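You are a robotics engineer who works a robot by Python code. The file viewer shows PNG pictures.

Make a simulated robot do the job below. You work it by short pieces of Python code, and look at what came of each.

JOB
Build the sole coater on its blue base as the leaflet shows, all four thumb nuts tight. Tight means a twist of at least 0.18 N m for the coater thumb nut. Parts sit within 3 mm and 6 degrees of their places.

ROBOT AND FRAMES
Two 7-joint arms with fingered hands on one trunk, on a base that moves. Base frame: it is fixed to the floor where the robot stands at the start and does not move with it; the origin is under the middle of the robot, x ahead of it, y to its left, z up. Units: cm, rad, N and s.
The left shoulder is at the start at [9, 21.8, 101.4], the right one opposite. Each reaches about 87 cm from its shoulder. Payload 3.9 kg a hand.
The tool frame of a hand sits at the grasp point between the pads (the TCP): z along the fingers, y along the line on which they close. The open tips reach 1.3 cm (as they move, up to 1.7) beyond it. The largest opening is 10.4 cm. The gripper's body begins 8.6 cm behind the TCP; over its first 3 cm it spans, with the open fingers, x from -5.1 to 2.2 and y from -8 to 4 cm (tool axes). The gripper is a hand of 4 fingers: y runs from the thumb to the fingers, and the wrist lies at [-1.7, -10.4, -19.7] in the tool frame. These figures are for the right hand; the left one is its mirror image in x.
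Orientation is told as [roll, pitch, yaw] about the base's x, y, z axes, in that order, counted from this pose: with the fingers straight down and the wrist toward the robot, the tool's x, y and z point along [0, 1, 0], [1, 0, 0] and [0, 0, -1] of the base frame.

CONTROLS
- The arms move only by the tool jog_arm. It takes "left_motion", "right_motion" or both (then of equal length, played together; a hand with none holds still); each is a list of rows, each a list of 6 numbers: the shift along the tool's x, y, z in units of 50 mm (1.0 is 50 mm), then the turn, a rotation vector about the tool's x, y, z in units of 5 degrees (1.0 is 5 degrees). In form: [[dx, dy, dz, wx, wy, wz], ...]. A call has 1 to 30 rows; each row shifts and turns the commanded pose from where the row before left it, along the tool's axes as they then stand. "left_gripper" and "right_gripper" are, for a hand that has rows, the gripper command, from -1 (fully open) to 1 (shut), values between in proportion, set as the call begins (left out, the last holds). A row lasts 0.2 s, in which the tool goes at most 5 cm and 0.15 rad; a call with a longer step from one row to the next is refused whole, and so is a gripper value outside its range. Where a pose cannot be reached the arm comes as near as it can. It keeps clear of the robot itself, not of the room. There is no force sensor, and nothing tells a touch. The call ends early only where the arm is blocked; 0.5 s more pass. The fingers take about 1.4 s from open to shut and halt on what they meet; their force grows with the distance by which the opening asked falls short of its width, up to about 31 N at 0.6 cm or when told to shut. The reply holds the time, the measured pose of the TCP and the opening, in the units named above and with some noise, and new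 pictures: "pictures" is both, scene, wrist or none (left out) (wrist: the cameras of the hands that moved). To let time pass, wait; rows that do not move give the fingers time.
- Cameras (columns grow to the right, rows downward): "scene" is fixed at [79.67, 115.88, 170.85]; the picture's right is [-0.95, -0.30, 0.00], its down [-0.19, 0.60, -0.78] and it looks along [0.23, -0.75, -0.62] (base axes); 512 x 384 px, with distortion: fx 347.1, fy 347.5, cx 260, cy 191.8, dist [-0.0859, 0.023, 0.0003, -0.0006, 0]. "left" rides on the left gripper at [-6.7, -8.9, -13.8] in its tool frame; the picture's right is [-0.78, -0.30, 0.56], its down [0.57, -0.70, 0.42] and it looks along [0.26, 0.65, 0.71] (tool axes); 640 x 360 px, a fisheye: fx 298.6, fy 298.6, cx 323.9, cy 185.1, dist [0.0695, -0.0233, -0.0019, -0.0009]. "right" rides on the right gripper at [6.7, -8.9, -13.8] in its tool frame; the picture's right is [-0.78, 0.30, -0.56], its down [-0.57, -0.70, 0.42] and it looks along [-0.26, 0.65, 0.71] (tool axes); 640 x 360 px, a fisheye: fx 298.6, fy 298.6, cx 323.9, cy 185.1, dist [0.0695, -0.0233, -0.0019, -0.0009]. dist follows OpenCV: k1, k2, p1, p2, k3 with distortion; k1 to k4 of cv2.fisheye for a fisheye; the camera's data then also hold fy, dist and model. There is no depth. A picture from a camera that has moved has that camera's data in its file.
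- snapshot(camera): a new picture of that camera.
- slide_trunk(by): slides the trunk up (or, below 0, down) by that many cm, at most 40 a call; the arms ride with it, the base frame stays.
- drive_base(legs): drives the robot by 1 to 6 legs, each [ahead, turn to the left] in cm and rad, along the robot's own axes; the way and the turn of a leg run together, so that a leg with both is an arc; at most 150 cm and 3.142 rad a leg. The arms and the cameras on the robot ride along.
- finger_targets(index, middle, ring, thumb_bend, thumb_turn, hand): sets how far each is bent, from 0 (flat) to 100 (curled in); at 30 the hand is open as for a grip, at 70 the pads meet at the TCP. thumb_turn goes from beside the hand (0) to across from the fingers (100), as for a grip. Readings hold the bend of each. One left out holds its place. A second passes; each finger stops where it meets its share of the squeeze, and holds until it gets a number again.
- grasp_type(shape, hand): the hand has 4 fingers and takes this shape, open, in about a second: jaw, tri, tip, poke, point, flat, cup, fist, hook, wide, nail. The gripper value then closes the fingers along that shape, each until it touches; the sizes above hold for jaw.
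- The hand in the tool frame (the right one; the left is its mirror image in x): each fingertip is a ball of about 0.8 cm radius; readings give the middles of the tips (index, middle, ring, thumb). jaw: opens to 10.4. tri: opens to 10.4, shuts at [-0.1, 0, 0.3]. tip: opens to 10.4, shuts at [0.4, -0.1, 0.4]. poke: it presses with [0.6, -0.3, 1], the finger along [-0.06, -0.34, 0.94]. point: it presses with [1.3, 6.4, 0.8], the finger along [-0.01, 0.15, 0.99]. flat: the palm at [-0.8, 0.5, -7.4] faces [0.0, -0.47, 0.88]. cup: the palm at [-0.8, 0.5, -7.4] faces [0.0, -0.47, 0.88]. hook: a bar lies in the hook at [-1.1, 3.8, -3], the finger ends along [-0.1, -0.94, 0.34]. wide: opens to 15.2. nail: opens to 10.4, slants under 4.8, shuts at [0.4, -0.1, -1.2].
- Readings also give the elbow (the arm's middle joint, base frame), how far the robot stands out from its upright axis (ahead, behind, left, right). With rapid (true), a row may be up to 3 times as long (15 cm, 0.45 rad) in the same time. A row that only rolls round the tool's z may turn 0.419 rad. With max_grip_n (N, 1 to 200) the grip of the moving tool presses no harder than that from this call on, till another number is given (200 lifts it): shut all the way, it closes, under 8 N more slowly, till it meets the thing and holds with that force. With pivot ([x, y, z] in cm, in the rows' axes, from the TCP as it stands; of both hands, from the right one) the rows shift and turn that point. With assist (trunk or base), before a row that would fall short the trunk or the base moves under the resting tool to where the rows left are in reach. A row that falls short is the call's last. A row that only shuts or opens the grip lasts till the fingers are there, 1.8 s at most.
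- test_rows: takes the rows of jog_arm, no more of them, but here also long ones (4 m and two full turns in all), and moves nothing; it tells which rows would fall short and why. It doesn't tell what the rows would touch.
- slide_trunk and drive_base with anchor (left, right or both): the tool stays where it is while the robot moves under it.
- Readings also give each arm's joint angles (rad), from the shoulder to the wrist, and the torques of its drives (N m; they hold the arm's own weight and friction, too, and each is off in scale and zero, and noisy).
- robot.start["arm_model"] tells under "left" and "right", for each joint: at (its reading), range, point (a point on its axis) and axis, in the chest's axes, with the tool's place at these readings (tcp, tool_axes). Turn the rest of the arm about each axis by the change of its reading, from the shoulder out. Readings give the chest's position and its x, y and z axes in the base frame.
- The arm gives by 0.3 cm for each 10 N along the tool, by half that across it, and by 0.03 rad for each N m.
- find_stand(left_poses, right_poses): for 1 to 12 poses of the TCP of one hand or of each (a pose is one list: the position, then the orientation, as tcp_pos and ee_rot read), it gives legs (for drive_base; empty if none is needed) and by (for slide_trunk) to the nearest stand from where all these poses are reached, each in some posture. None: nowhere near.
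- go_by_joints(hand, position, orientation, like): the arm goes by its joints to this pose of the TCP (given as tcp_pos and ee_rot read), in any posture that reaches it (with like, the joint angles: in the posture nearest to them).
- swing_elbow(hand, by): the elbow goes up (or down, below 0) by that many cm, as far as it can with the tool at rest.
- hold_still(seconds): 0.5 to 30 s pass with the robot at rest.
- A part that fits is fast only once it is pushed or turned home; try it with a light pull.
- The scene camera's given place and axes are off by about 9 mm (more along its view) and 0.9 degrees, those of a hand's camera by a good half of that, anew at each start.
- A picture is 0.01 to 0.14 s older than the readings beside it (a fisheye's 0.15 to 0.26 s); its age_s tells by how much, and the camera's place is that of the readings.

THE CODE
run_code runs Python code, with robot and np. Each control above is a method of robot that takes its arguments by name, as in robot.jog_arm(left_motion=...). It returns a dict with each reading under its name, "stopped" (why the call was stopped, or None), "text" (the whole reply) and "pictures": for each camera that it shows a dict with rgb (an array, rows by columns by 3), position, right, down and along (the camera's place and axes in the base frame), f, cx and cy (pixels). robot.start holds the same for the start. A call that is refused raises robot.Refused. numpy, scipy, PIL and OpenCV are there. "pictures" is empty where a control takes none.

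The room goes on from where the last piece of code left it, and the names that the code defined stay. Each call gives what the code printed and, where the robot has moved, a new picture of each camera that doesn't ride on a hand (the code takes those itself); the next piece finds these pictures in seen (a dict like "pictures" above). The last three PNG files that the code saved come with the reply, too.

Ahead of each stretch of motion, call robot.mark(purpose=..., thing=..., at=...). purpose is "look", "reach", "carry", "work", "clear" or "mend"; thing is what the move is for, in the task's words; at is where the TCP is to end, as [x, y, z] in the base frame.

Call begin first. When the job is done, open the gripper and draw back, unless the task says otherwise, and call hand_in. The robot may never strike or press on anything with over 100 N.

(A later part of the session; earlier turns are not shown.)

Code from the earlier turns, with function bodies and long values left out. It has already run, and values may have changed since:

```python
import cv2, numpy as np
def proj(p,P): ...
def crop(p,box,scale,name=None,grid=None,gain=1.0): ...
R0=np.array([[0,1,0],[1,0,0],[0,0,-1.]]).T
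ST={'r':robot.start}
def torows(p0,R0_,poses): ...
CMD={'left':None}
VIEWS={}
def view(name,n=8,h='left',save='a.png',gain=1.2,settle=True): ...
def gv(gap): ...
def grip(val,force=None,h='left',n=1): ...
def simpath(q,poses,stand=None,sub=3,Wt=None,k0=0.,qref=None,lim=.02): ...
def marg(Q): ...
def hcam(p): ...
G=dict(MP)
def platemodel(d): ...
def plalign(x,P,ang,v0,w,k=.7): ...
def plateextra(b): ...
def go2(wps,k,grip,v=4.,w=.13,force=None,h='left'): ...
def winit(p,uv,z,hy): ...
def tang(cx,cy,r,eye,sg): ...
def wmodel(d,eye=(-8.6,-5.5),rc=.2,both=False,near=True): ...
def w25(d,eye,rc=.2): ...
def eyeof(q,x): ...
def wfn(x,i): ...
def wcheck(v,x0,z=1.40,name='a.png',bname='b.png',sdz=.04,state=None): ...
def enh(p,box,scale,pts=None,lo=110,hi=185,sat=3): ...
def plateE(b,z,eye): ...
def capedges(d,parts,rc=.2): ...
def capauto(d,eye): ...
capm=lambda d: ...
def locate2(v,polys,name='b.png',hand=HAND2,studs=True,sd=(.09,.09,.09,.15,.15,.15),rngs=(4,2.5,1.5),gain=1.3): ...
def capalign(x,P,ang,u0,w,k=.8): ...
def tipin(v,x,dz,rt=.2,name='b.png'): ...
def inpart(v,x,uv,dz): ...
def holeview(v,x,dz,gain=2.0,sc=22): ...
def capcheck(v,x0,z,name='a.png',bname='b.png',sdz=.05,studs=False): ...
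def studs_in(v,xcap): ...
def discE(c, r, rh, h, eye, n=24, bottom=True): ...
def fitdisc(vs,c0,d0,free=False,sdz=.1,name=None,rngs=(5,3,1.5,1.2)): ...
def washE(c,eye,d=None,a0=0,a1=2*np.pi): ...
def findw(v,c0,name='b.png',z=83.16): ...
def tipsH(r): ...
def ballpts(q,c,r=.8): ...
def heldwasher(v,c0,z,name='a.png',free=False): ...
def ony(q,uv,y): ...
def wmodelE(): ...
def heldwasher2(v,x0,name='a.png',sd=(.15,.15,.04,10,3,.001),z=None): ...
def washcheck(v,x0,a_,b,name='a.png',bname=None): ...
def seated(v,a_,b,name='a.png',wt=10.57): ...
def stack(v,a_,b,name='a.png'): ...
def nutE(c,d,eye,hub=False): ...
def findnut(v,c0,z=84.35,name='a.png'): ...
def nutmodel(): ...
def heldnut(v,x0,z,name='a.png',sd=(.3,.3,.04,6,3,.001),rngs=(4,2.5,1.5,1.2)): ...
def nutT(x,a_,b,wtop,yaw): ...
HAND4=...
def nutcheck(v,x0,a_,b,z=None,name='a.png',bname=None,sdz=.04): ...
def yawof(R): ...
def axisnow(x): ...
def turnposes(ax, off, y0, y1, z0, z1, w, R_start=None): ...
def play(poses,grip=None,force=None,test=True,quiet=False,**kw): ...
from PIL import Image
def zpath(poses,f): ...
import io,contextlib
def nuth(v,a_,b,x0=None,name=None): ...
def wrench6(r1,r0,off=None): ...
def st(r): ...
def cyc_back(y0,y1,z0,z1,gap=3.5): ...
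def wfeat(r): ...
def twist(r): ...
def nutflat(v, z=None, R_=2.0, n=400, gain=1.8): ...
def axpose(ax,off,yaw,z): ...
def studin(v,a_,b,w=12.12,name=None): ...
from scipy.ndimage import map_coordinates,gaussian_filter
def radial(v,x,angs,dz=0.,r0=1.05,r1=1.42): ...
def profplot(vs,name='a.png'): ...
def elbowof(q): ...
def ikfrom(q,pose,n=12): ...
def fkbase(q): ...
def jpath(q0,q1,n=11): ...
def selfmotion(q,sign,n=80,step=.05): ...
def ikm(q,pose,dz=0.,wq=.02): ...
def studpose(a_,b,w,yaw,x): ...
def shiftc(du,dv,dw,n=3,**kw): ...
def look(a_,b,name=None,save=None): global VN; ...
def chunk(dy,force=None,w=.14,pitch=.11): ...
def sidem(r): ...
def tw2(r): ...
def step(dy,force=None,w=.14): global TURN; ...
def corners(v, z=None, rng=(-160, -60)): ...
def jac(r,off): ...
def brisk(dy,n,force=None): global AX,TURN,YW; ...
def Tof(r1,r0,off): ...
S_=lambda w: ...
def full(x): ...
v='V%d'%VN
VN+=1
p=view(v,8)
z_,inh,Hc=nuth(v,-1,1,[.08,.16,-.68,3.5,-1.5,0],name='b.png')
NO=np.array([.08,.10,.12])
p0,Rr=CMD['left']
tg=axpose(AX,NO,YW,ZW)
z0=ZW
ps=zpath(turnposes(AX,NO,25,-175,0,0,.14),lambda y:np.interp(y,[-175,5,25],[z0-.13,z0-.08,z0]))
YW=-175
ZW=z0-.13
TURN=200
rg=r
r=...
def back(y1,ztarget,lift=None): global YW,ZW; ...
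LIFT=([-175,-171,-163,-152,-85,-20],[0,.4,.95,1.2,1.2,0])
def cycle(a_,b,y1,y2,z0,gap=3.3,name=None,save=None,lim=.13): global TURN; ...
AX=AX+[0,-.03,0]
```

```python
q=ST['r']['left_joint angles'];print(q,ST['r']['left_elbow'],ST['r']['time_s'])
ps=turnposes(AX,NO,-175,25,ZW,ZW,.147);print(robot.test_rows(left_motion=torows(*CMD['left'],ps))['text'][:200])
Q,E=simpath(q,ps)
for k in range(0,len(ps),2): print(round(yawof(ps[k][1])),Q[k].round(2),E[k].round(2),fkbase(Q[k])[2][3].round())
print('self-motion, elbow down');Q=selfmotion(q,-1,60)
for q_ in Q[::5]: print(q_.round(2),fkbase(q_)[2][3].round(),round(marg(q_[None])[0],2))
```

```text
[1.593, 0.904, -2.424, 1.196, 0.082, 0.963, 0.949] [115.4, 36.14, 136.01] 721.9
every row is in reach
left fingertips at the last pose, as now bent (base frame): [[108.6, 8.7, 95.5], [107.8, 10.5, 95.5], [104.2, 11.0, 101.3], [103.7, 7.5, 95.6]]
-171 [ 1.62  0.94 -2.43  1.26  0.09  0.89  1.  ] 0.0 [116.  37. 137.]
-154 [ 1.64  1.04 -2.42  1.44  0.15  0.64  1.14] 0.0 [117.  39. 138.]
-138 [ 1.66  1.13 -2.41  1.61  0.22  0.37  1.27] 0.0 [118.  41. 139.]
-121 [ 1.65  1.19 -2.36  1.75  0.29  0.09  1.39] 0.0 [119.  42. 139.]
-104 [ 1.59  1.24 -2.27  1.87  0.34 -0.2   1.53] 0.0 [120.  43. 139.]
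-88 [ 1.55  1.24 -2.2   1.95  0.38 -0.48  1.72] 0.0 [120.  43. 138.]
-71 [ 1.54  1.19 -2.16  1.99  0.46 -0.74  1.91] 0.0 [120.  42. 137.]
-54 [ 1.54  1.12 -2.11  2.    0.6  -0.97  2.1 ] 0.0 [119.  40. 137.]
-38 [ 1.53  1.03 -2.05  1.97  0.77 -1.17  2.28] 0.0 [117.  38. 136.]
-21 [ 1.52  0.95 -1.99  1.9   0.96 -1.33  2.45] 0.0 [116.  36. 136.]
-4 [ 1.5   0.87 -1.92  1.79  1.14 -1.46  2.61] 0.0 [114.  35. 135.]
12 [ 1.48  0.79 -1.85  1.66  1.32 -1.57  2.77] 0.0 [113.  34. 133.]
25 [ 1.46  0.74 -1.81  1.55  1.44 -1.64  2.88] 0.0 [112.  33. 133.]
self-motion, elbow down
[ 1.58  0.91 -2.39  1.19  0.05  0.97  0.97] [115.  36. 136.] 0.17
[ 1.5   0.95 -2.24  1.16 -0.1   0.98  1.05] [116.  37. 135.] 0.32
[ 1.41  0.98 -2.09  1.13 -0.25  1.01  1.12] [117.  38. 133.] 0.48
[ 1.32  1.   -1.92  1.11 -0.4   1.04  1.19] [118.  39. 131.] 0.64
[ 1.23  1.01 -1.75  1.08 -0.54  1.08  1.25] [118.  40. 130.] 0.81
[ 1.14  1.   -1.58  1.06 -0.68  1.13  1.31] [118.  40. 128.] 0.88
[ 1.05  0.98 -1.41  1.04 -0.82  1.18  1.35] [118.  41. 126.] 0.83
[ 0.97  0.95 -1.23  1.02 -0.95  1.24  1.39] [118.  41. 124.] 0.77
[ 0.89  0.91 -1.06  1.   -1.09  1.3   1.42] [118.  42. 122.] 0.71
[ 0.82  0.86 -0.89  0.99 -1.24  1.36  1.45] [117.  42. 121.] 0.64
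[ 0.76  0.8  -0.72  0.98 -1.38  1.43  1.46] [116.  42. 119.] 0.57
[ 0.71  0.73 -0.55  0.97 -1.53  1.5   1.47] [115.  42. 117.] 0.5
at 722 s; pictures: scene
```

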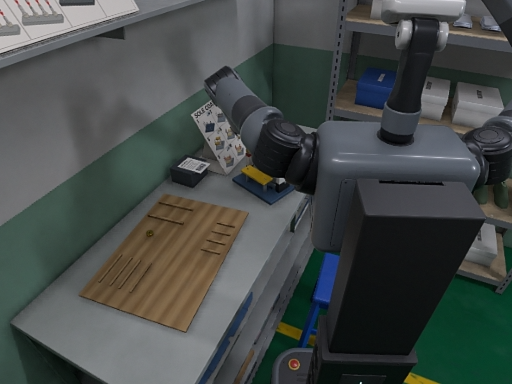

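```python
AX=AX+[-.07,.15,0]
for k in range(2):
    if not cycle(-1,1,25,-175,95.98,name='c.png',save='a.png',lim=.2): break
```

```text
back: tcp [105.94, 8.69, 95.9] q [1.449, 0.737, -1.794, 1.546, 1.419, -1.646, 2.876]
grip tips [-0.7, 1.71, 0.39] [-0.01, -1.61, 0.17] gap 2.04 wrist [-0.83, -0.75, -0.02] [105.92, 8.78, 95.82]
yaw -175 TURN 800 tcp [106.28, 9.29, 95.67] tips [-0.74, 1.53, 0.25] [1.1, 1.78, 0.31] [-0.01, -1.61, 0.17] side [-0.01  1.78] twist 0.059
V183 top w 12.092 miss [-0.082  0.037] free fit [-8.736  2.39  12.173] in hand [ 0.05 -0.06 -0.01] hand [-8.69  2.3  12.1 ]
F [ 2.1  7.4 -3.7] T raw -0.05 corrected 0.08 dt [ 0.51 -1.54 -0.22]
tcp [106.09, 8.96, 95.74]
back: tcp [105.99, 8.63, 95.78] q [1.464, 0.726, -1.815, 1.536, 1.438, -1.63, 2.876]
grip tips [-0.85, 1.94, 0.41] [0.01, -1.49, 0.24] gap 2.21 wrist [-0.84, -1.05, 0.01] [105.97, 8.61, 95.77]
yaw -175 TURN 1000 tcp [106.41, 9.22, 95.91] tips [-0.75, 1.68, 0.31] [1.09, 1.88, 0.27] [0.07, -1.48, 0.29] side [-0.57  1.93] twist 0.067
V184 top w 12.714 miss [-0.009  0.004] free fit [-8.84   1.955 12.254] in hand [ 0.02 -0.06  0.5 ] hand [-8.64  2.26 12.21]
F [ 5.6  8.4 -3.2] T raw -0.04 corrected 0.12 dt [ 1.01 -1.41 -0.21]
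tcp [106.14, 8.83, 95.93]
at 751 s; pictures: scene, a.png, c.png
```

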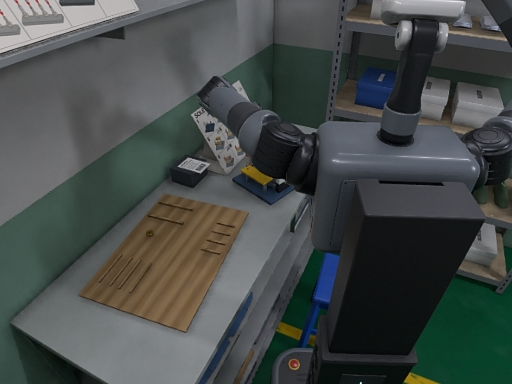

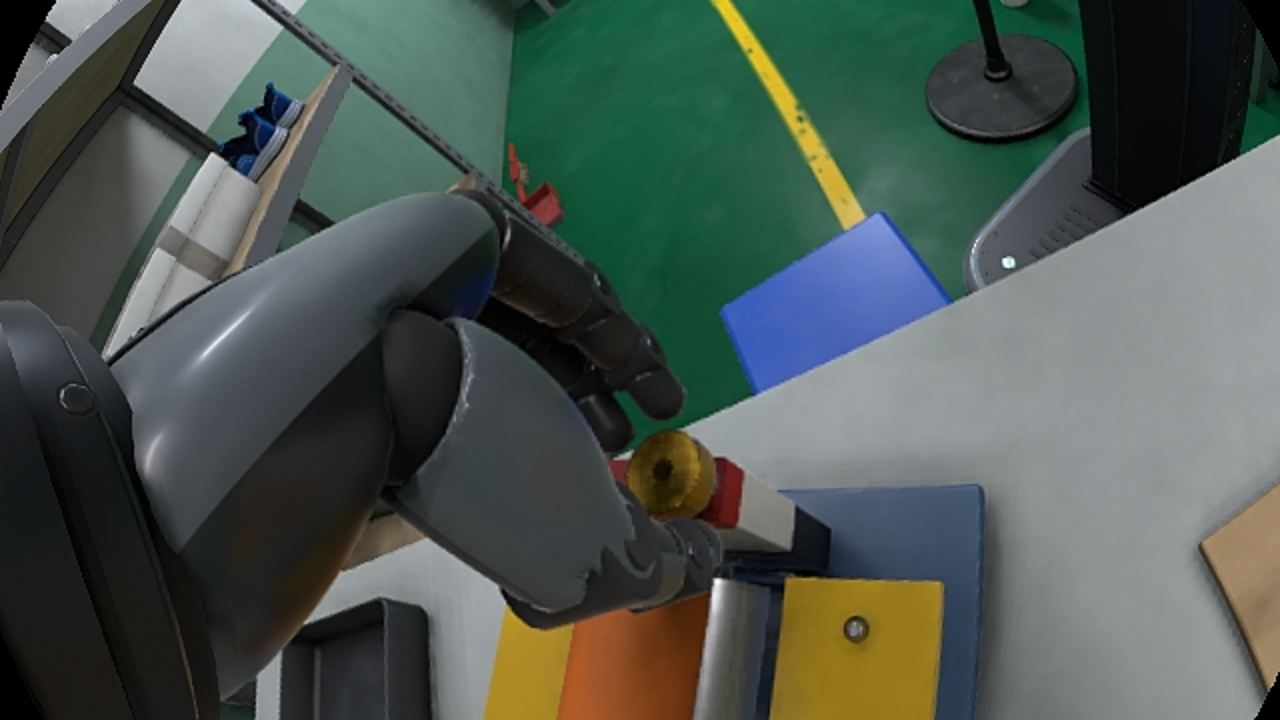

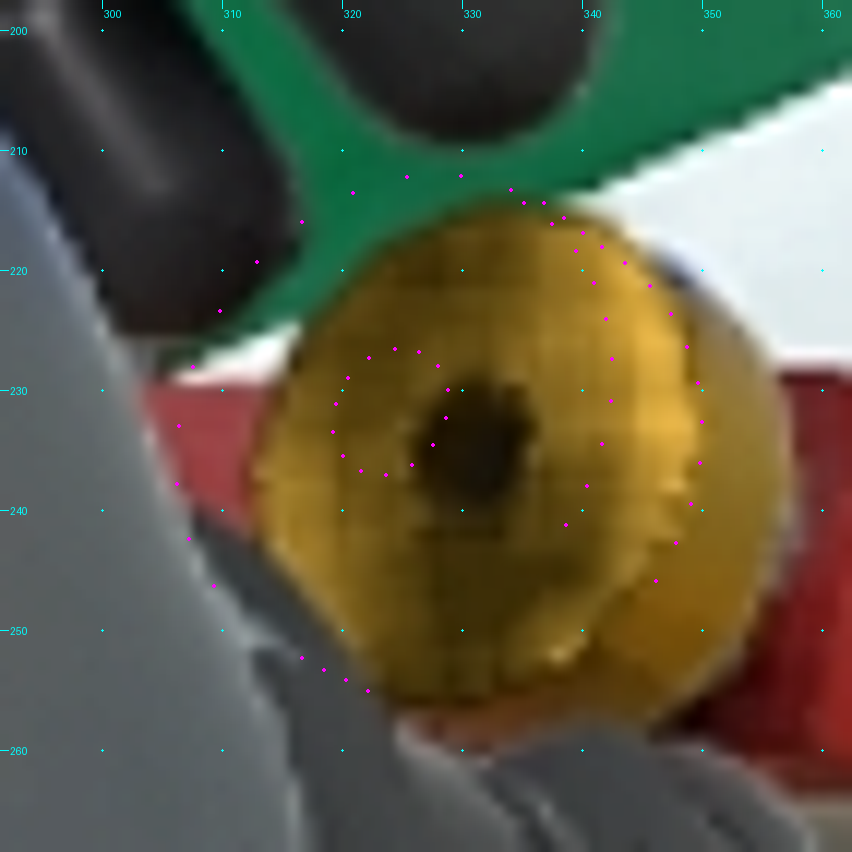

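```python
nuth('V184',-1,1,[.0,-.1,-.1,3.5,-1.5,0])
AX=AX+[.03,.27,0]
back(25,95.68)
z_,inh,Hc=look(-1,1,'b.png');print('free',tw2(ST['r']))
r=grip(1,14)
for k in range(4):
    if step(50)>.11: break
v='V%d'%VN;VN+=1;p=view(v,8);print(tw2(ST['r']));crop(p,(290,195,380,275),11,'c.png',None,2.0)
```

```text
V184 top w 12.064 miss [-0.057  0.025] free fit [-8.702  2.399 12.176] in hand [ 0.05 -0.11 -0.15] hand [-8.64  2.26 12.21]
back: tcp [105.96, 8.72, 95.56] q [1.484, 0.724, -1.845, 1.541, 1.456, -1.609, 2.878]
V185 top w 11.816 miss [ 0.117 -0.008] free fit [-8.568  2.21  11.912] in hand [ 0.3   0.12 -0.05] hand [-8.65  1.98 11.86]
free 0.017883749329281575
t 758.5 gap 1.82 tips [[-0.77, 1.73, 0.45], [1.05, 1.69, 0.46], [2.95, -0.74, -6.01], [0.13, -1.64, 0.32]] bend [63.0, 63.0, 99.0, 63.0, 100.0] tcp [106.05, 8.79, 95.48] None
yaw -25 TURN 1050 tcp [106.0, 8.89, 95.6] tips [-0.76, 1.55, 0.35] [1.05, 1.69, 0.46] [-0.01, -1.68, 0.27] side [-0.48 -0.1 ] twist 0.032
yaw -75 TURN 1100 tcp [105.88, 9.05, 95.58] tips [-0.77, 1.59, 0.4] [1.06, 1.6, 0.47] [-0.01, -1.68, 0.27] side [-0.44  0.09] twist 0.009
yaw -125 TURN 1150 tcp [106.28, 9.14, 95.58] tips [-0.69, 1.71, 0.35] [1.12, 1.41, 0.41] [-0.11, -1.7, 0.37] side [-1.01 -0.29] twist 0.323
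0.23571091022048787
at 765 s; pictures: scene, b.png, a.png, c.png
```

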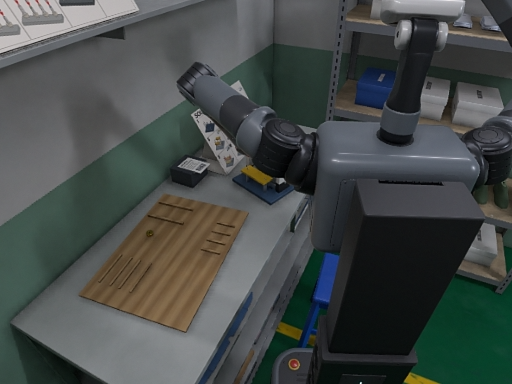

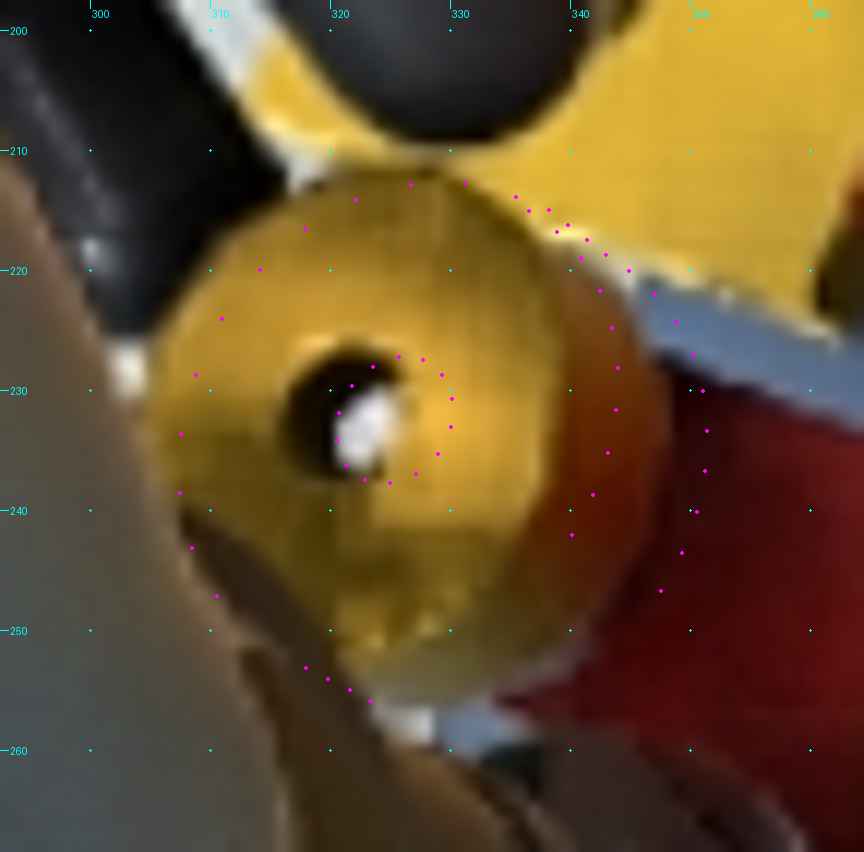

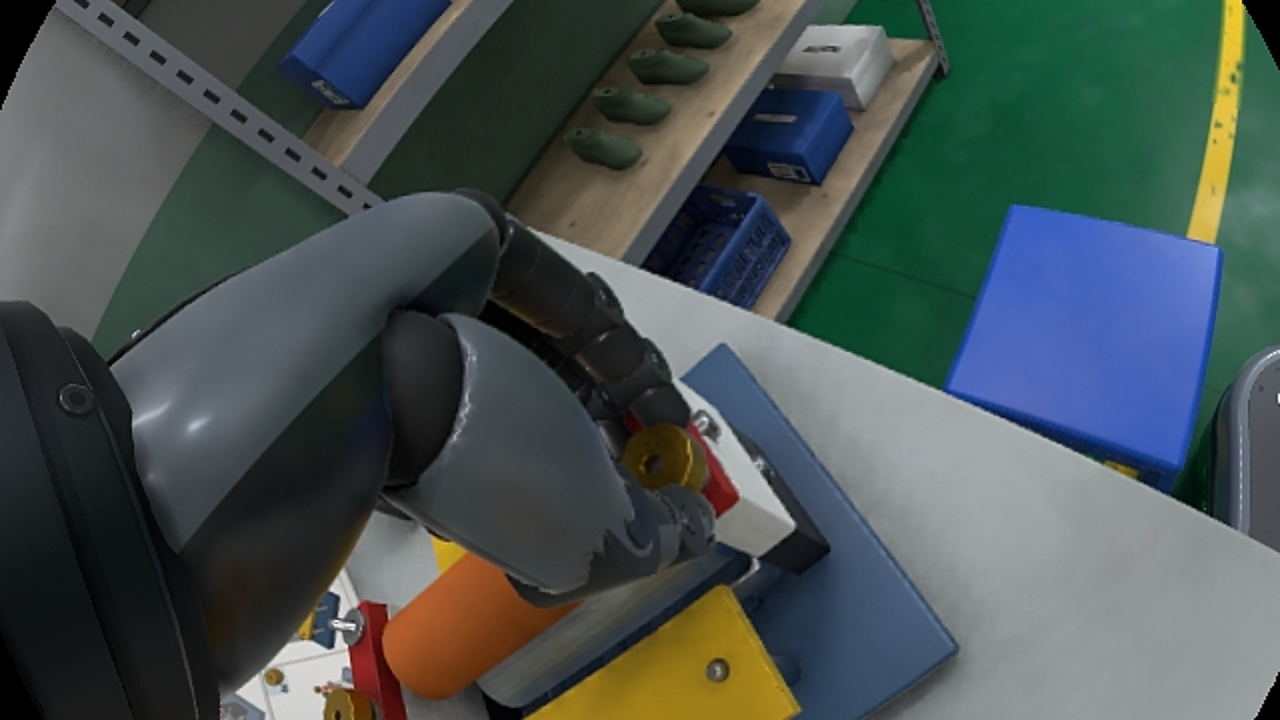

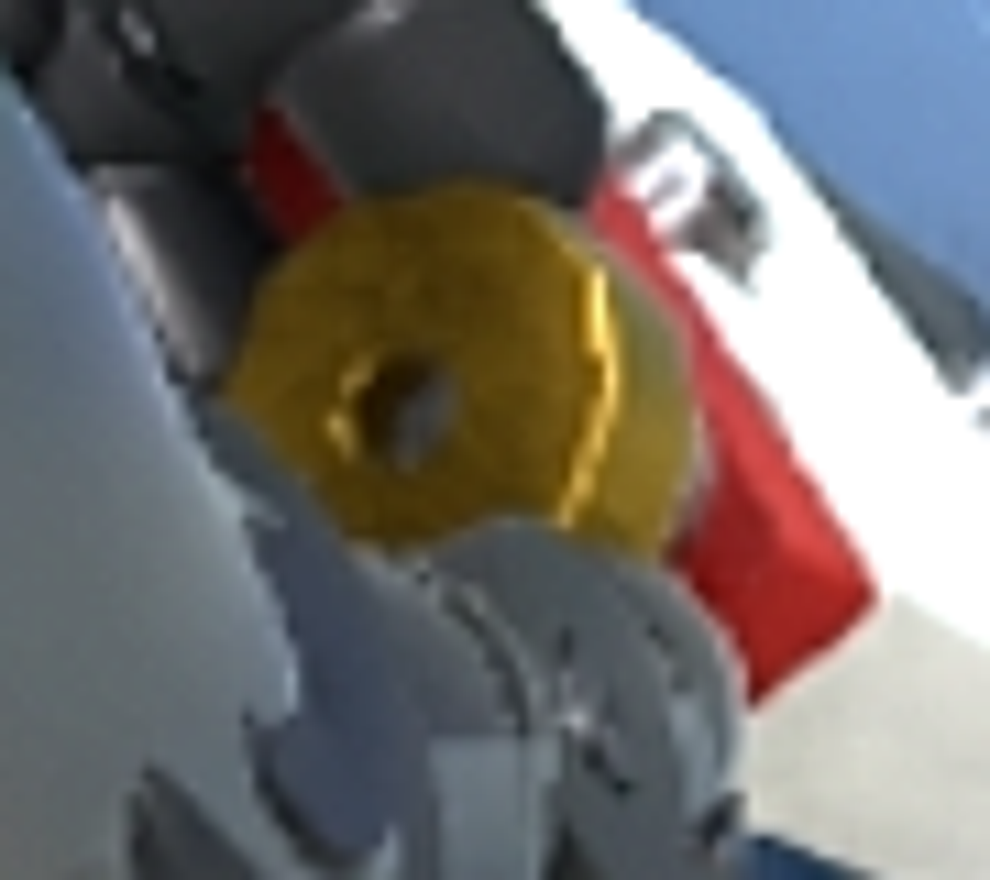

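```python
rg=ST['r']
with contextlib.redirect_stdout(io.StringIO()): r=grip(gv(2.7))
def look2(a_,b,name='c.png',rng=(-200,-70)):
    global VN
    v='V%d'%VN;VN+=1;view(v,8,save='a.png');Hc=None
    with contextlib.redirect_stdout(io.StringIO()):
        Hc=locate2(v,[],name=None,hand=HAND4,studs=False);s=Hc[1].T@(np.array([a_*G['sa'],b*G['sb'],12.1])-Hc[0])
        x=heldnut(v,[*s,3.5,-1.5,0],s[2],name,sd=(.3,.3,.03,.001,.001,.001))
    print(v,'stud in hand',s.round(2),'nut fit',x[:3].round(2),'tcp',ST['r']['left_tcp_pos'],'q',ST['r']['left_joint angles']);corners2(v,x,rng);return x
def corners2(v,x,rng):
    q=hcam(VIEWS[v]);im=np.float32(VIEWS[v]['rgb']);L=im[...,0]+im[...,1];rr=np.linspace(1.0,1.42,43);an=np.arange(rng[0],rng[1],2.);R_=[];Wg=[]
    for th in np.radians(an):
        uv=proj(q,np.c_[x[0]+rr*np.cos(th),x[1]+rr*np.sin(th),np.full(len(rr),x[2])]);pr=map_coordinates(L,[uv[:,1],uv[:,0]],order=3)
        k=np.argmax(pr);base=max(pr[:k+1].min(),pr[k:].min());w=np.clip(pr-(base+pr[k])/2,0,None)
        R_.append((w@rr)/max(w.sum(),1e-6));Wg.append(min(pr[k]-base,60.) if 2<k<40 else 0.)
    R_=np.array(R_);Wg=np.array(Wg);th=np.radians(an);A=np.c_[np.ones(len(an)),np.cos(th),np.sin(th),np.cos(12*th),np.sin(12*th)]
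    c=np.linalg.lstsq(A*Wg[:,None],R_*Wg,rcond=None)[0];ph=np.degrees(np.arctan2(c[4],c[3]))/12%30;yw=np.degrees(VIEWS[v]['read']['left_ee_rot'][2])
    print('  corners amp %.3f'%np.hypot(c[3],c[4]),'in room %.1f'%((ph+yw)%30),'n',(Wg>15).sum())
x=look2(-1,1);Tof(rg,ST['r'],[.15,0])
for dy in(50,60,70): print(dy,robot.test_rows(left_motion=[[0,0,0,0,0,dy/25.]]*5)['text'][:120].split('\n')[0])
```

```text
V187 stud in hand [ 0.49 -0.2   0.3 ] nut fit [ 0.42 -0.25  0.29] tcp [106.61, 9.19, 95.58] q [1.642, 1.168, -2.381, 1.709, 0.333, 0.166, 1.288]
  corners amp 0.007 in room 23.5 n 47
F [-5.3  2.5  2.5] T raw 0.05 corrected 0.09 dt [-0.09 -0.68 -0.17]
50 every row is in reach
60 every row is in reach
70 every row is in reach
at 767 s; pictures: scene, a.png, c.png
```

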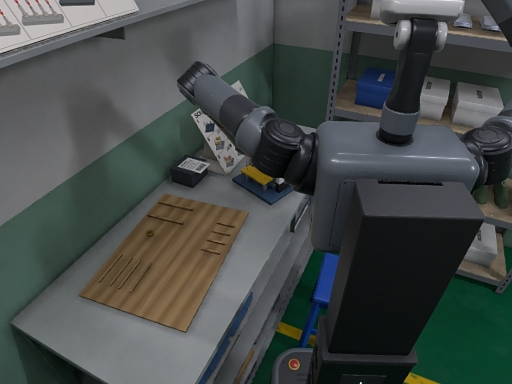

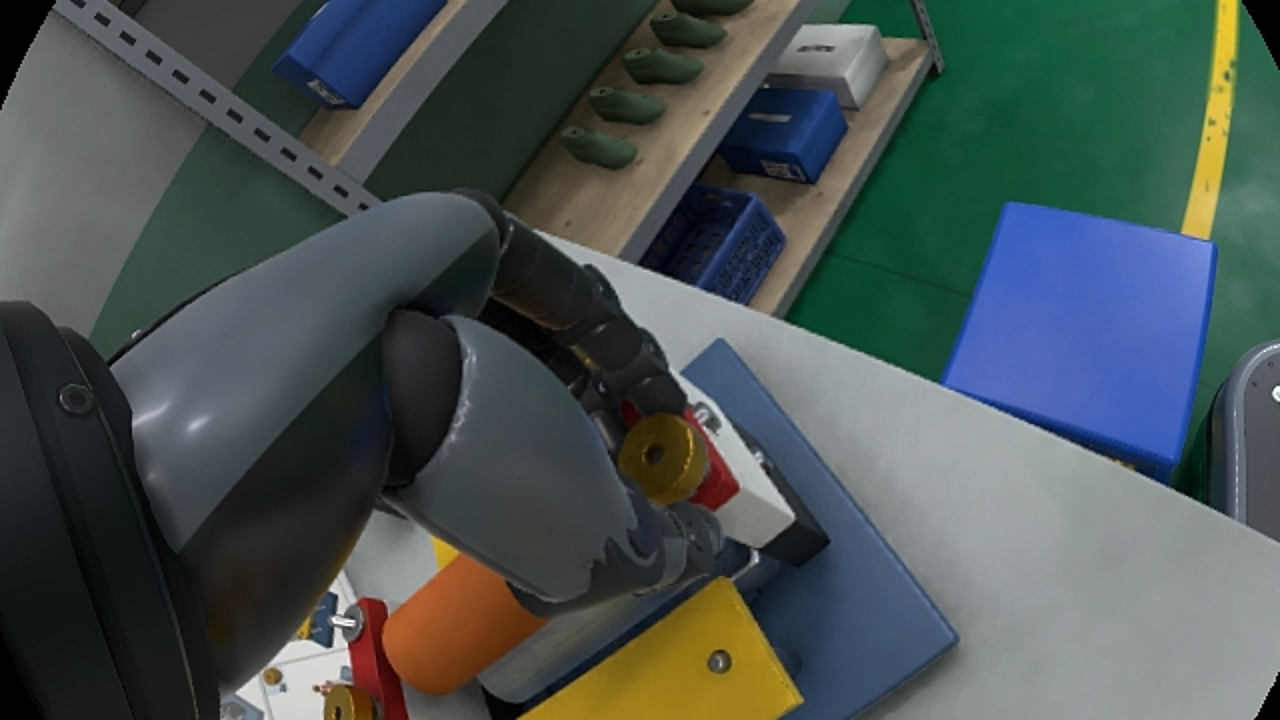

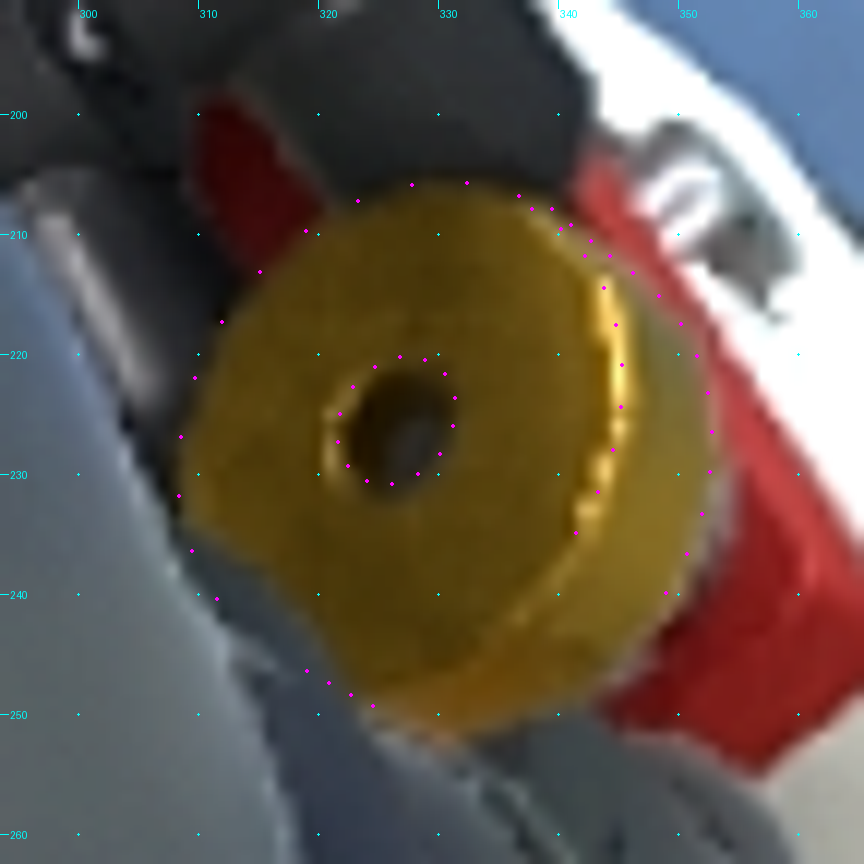

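```python
def centre(x,tgt=(.1,.1,.16),n=2,**kw):
    global AX,ZW,NO
    p0,Rr=CMD['left'];d=Rr@R0@(np.array(x[:3])-tgt);r=play([(p0+d*(k+1)/n,Rr) for k in range(n)],quiet=True,**kw)
    NO=np.array(tgt);AX=axisnow(NO);ZW=CMD['left'][0][2];print('shift',d.round(2),'tcp',r['left_tcp_pos']);return r
centre(x)
x=look2(-1,1,'b.png')
if np.hypot(x[0]-.1,x[1]-.1)<.2:
    r=grip(1,200)
    rg=brisk(60,5)
    with contextlib.redirect_stdout(io.StringIO()): r=grip(gv(3.2))
    x=look2(-1,1);Tof(rg,ST['r'],[.05,.1])
```

```text
shift [-0.47 -0.06  0.13] tcp [106.42, 9.02, 95.63]
V188 stud in hand [ 0.4  -0.17  0.25] nut fit [ 0.33 -0.21  0.25] tcp [106.42, 9.02, 95.63] q [1.644, 1.169, -2.377, 1.721, 0.333, 0.145, 1.293]
  corners amp 0.013 in room 24.2 n 42
at 768 s; pictures: scene, a.png, b.png
```

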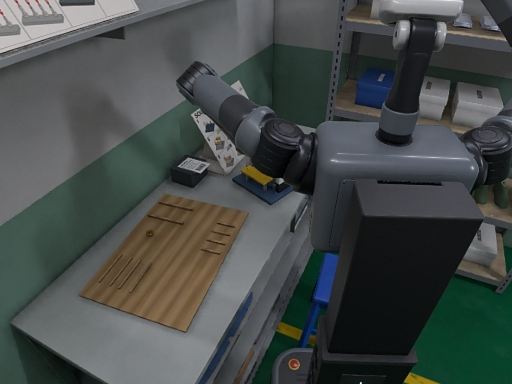

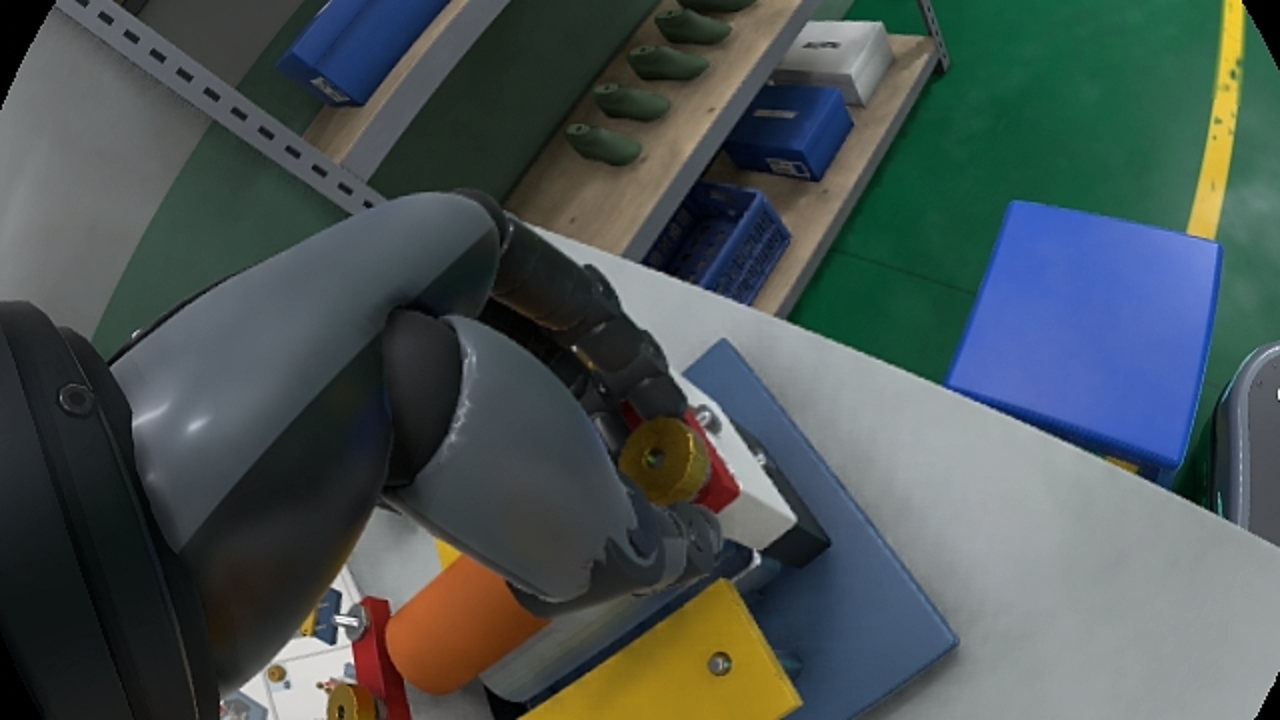

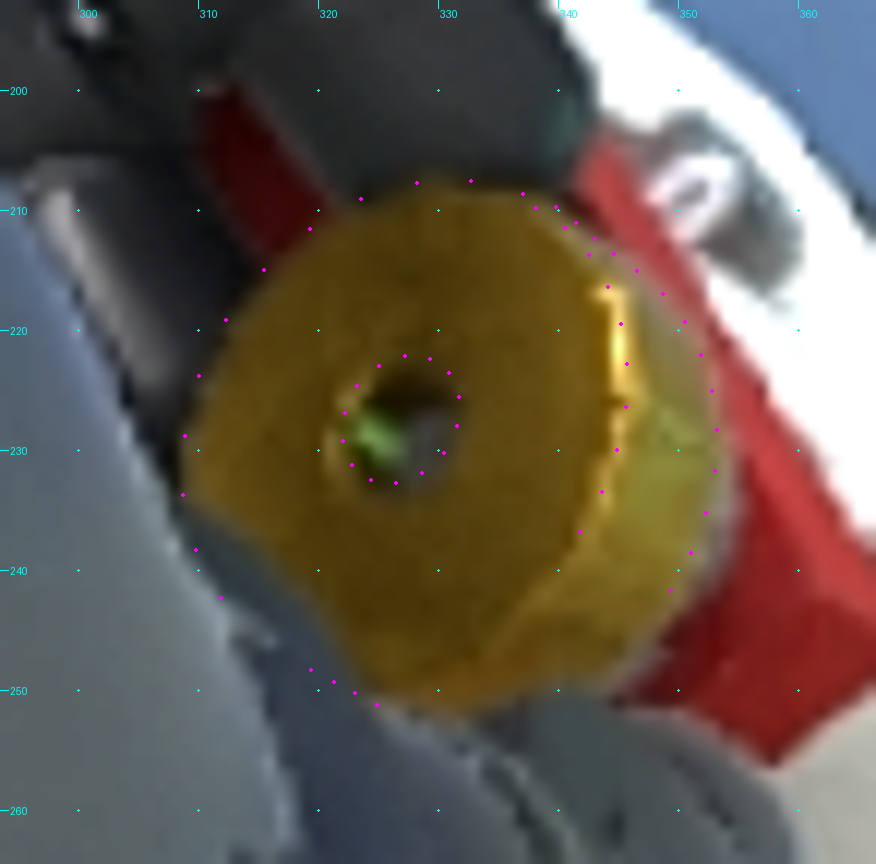

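```python
centre(x)
x=look2(-1,1,'b.png')
if np.hypot(x[0]-.1,x[1]-.1)<.2:
    r=grip(1,200)
    rg=brisk(60,5)
    with contextlib.redirect_stdout(io.StringIO()): r=grip(gv(3.2))
    x=look2(-1,1);Tof(rg,ST['r'],[.05,.1])
```

```text
shift [-0.39 -0.01  0.09] tcp [105.56, 9.2, 96.19]
V189 stud in hand [-0.05  0.62 -0.33] nut fit [-0.14  0.61 -0.33] tcp [105.58, 9.2, 96.19] q [1.651, 1.171, -2.37, 1.737, 0.33, 0.138, 1.293]
  corners amp 0.006 in room 25.9 n 25
at 769 s; pictures: scene, a.png, b.png
```

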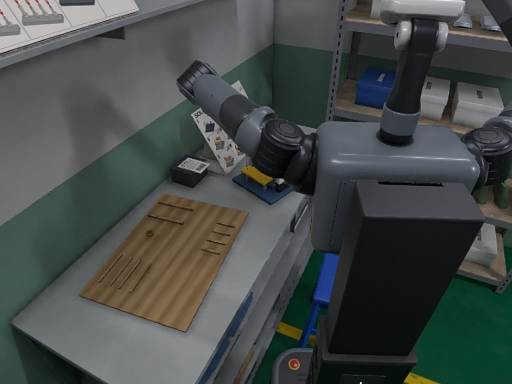

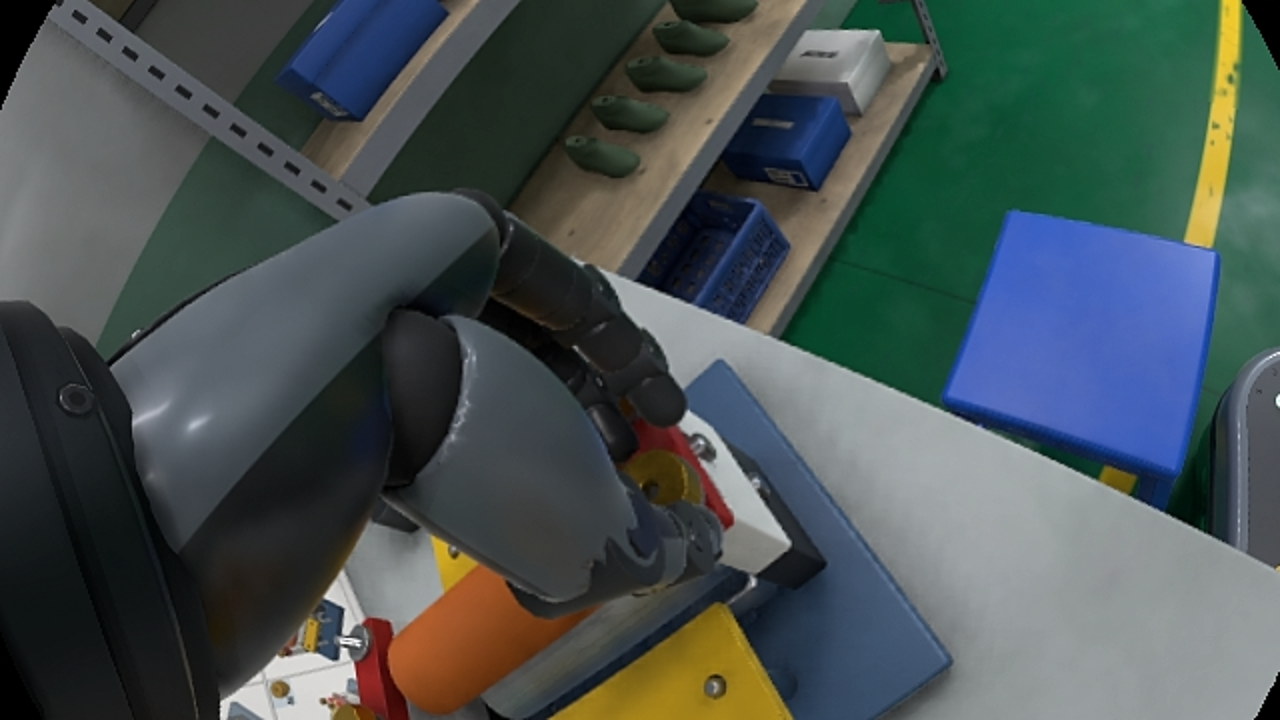

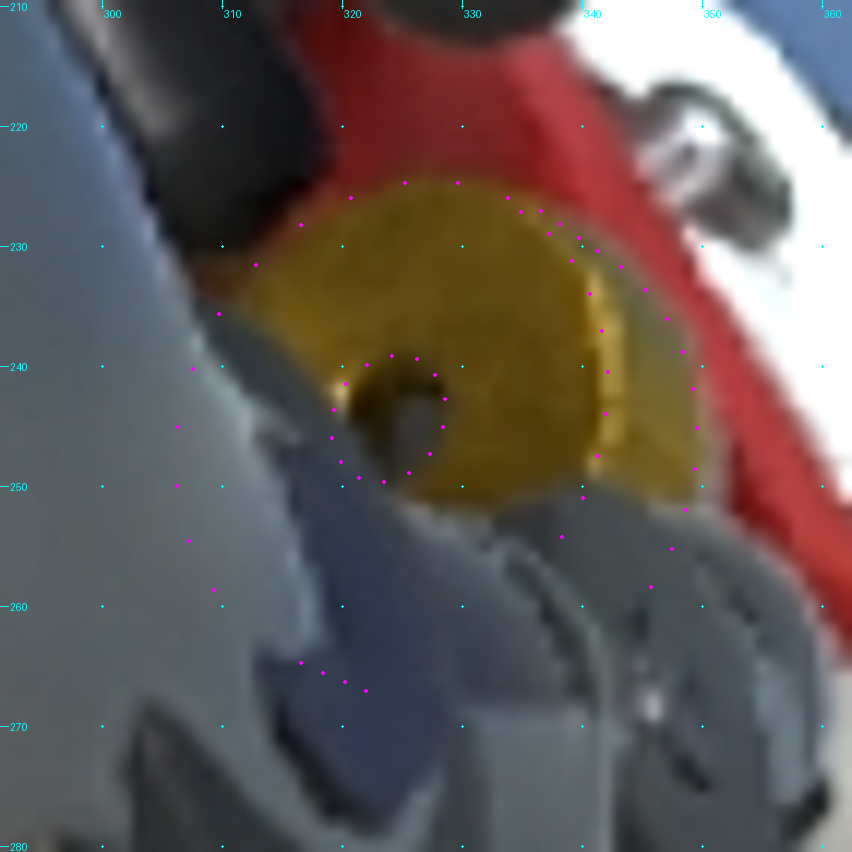

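```python
AX=AX+[.38,-.04,0]
ps=turnposes(AX,NO,-125,-137,ZW-.1,ZW-.25,.06);p0=CMD['left'][0];ps=[(p_-np.array([.38,-.04,0])*max(0,1-(k+1)/3),R_) for k,(p_,R_) in enumerate(ps)]
r=play(ps);YW=-137;ZW-=.25
x=look2(-1,1,'b.png')
if np.hypot(x[0]-.1,x[1]-.1)<.22 and -.02<x[2]<.35:
    r=grip(1,200)
    rg=brisk(58,5)
    with contextlib.redirect_stdout(io.StringIO()): r=grip(gv(3.2))
    x=look2(-1,1);Tof(rg,ST['r'],[.05,.1])
```

```text
t 771.0 rows 5 tcp [105.94, 9.09, 96.18] [   0.7   -0.7 -137.2] err [ 0.4  -0.31  0.97] gap 2.63 tips [-0.86, 2.07, 0.46] [-0.21, -2.2, 0.35] elbow [118.91, 40.91, 138.82]
V190 stud in hand [-0.01  0.21 -0.38] nut fit [-0.09  0.15 -0.38] tcp [105.93, 9.09, 96.2] q [1.648, 1.133, -2.388, 1.614, 0.229, 0.354, 1.244]
  corners amp 0.016 in room 16.9 n 30
at 771 s; pictures: scene, a.png, b.png
```

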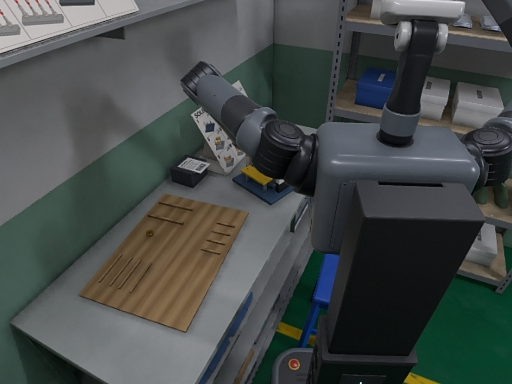

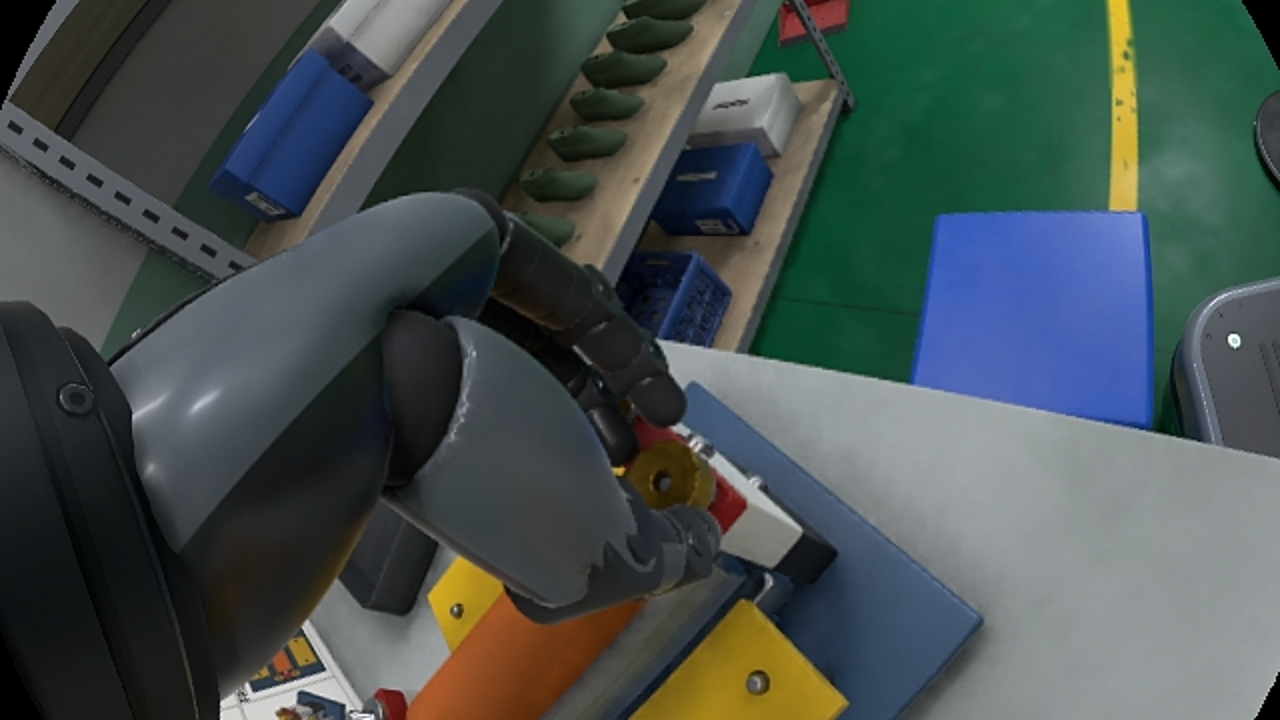

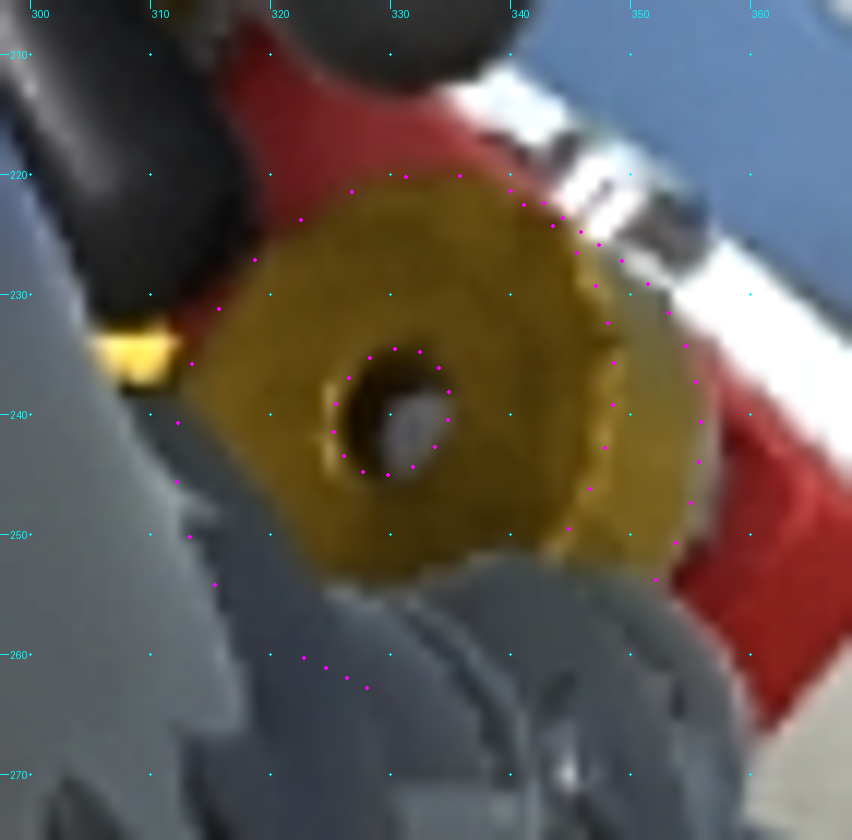

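```python
for v in['V186','V187','V188','V189','V190']:
    r=VIEWS[v]['read'];print(v,r['left_tcp_pos'],np.degrees(r['left_ee_rot']).round(1),r['left_joint torques'],r['left_fingertips'][0],r['left_fingertips'][1],r['left_fingertips'][3],r['chest position'],'cmd',VIEWS[v]['cmd'][0].round(2))
    Tof(r,VIEWS['V188']['read'],[0,0])
print(ST['r']['text'])
print(robot.test_rows(left_motion=[[0,0,0,0,0,0]])['text'])
s=robot.snapshot(camera='scene');Image.fromarray(s['pictures']['scene']['rgb'][60:240,160:340]).resize((900,900),Image.LANCZOS).save('b.png')
```

```text
V186 [106.28, 9.14, 95.58] [   0.    -0.2 -125. ] [18.0, 4.75, 8.02, -2.62, -0.22, 0.81, -0.14] [-0.69, 1.71, 0.35] [1.12, 1.41, 0.41] [-0.11, -1.7, 0.37] [71.72, 59.9, 131.46] cmd [105.99   9.51  95.25]
F [-7.4  7.4  1.3] T raw -0.17 corrected -0.04 dt [ 0.06 -2.09 -0.22]
V187 [106.61, 9.19, 95.58] [   0.    -0.1 -125.4] [18.06, 2.03, 9.6, -1.12, -0.13, 1.49, 0.03] [-0.95, 2.18, 0.39] [1.13, 1.65, 0.31] [-0.21, -2.2, 0.35] [71.88, 60.09, 131.47] cmd [105.99   9.51  95.25]
F [-2.1  4.9 -1.2] T raw -0.22 corrected -0.13 dt [ 0.15 -1.41 -0.05]
V188 [106.42, 9.02, 95.63] [   0.3    0.1 -124.8] [18.14, -0.87, 10.92, 0.72, -0.28, 2.9, 0.08] [-0.93, 2.1, 0.36] [1.13, 1.65, 0.31] [-0.21, -2.2, 0.35] [71.94, 60.08, 131.51] cmd [105.52   9.45  95.38]
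F [0. 0. 0.] T raw -0.00 corrected 0.00 dt [0. 0. 0.]
V189 [105.58, 9.2, 96.19] [   0.4   -0.5 -125.4] [15.7, -0.06, 7.78, -1.66, -0.16, 1.04, 0.02] [-0.86, 2.07, 0.46] [1.07, 2.0, 0.35] [-0.21, -2.2, 0.35] [71.79, 60.17, 131.53] cmd [105.13   9.44  95.46]
F [ 1.1  6.  -9.4] T raw -0.29 corrected -0.18 dt [ 0.12 -1.86 -0.06]
V190 [105.93, 9.09, 96.2] [   0.8   -0.7 -137.3] [14.26, -0.04, 6.1, -1.35, -0.07, 0.51, -0.01] [-0.86, 2.07, 0.46] [1.15, 1.87, 0.38] [-0.05, -2.19, 0.24] [71.72, 60.19, 131.31] cmd [105.54   9.4   95.21]
F [  0.4   7.4 -13.2] T raw -0.43 corrected -0.29 dt [ 0.21 -2.39 -0.09]
time_s: 771.5
left_tcp_pos: [105.93, 9.09, 96.2]
left_ee_rot: [0.014, -0.013, -2.396]
left_finger_gap: 2.82
left_shape: tri
left_bend: [60.0, 61.0, 100.0, 58.0, 100.0]
left_fingertips: [[-0.86, 2.07, 0.46], [1.15, 1.87, 0.38], [3.05, -0.41, -6.42], [-0.05, -2.19, 0.24]]
left_joint angles: [1.648, 1.133, -2.388, 1.614, 0.229, 0.354, 1.244]
left_joint torques: [14.26, -0.04, 6.1, -1.35, -0.07, 0.51, -0.01]
left_elbow: [118.91, 40.91, 138.82]
right_tcp_pos: [68.48, 8.1, 144.49]
right_ee_rot: [0.0, -0.001, -1.321]
right_finger_gap: 10.38
right_shape: jaw
right_bend: [30.0, 30.0, 30.0, 30.0, 98.0]
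right_fingertips: [[1.16, 5.84, 0.27], [-1.11, 6.03, 0.43], [-3.47, 5.96, -0.04], [0.02, -5.98, 0.06]]
right_joint angles: [1.604, 1.225, -0.613, 1.653, -1.712, 1.881, -2.409]
right_joint torques: [11.92, 4.99, 6.32, -1.32, -0.12, -0.8, 0.07]
right_elbow: [38.02, 22.81, 142.72]
trunk travel left (down, up): [-76.7, 17.3]
robot x, y, heading: [71.37, 60.11, -1.32]
stands out: [63.5, 23.8, 48.6, 49.5]
chest position: [71.72, 60.19, 131.31]
chest axes: [[0.2462, -0.9692, 0.002], [0.9692, 0.2461, -0.0011], [0.0005, 0.0022, 1.0]]
every row is in reach
left fingertips at the last pose, as now bent (base frame): [[103.4, 8.1, 95.2], [104.9, 6.8, 95.2], [107.9, 6.9, 102.0], [107.1, 10.4, 95.4]]
at 771 s; pictures: scene, b.png
```

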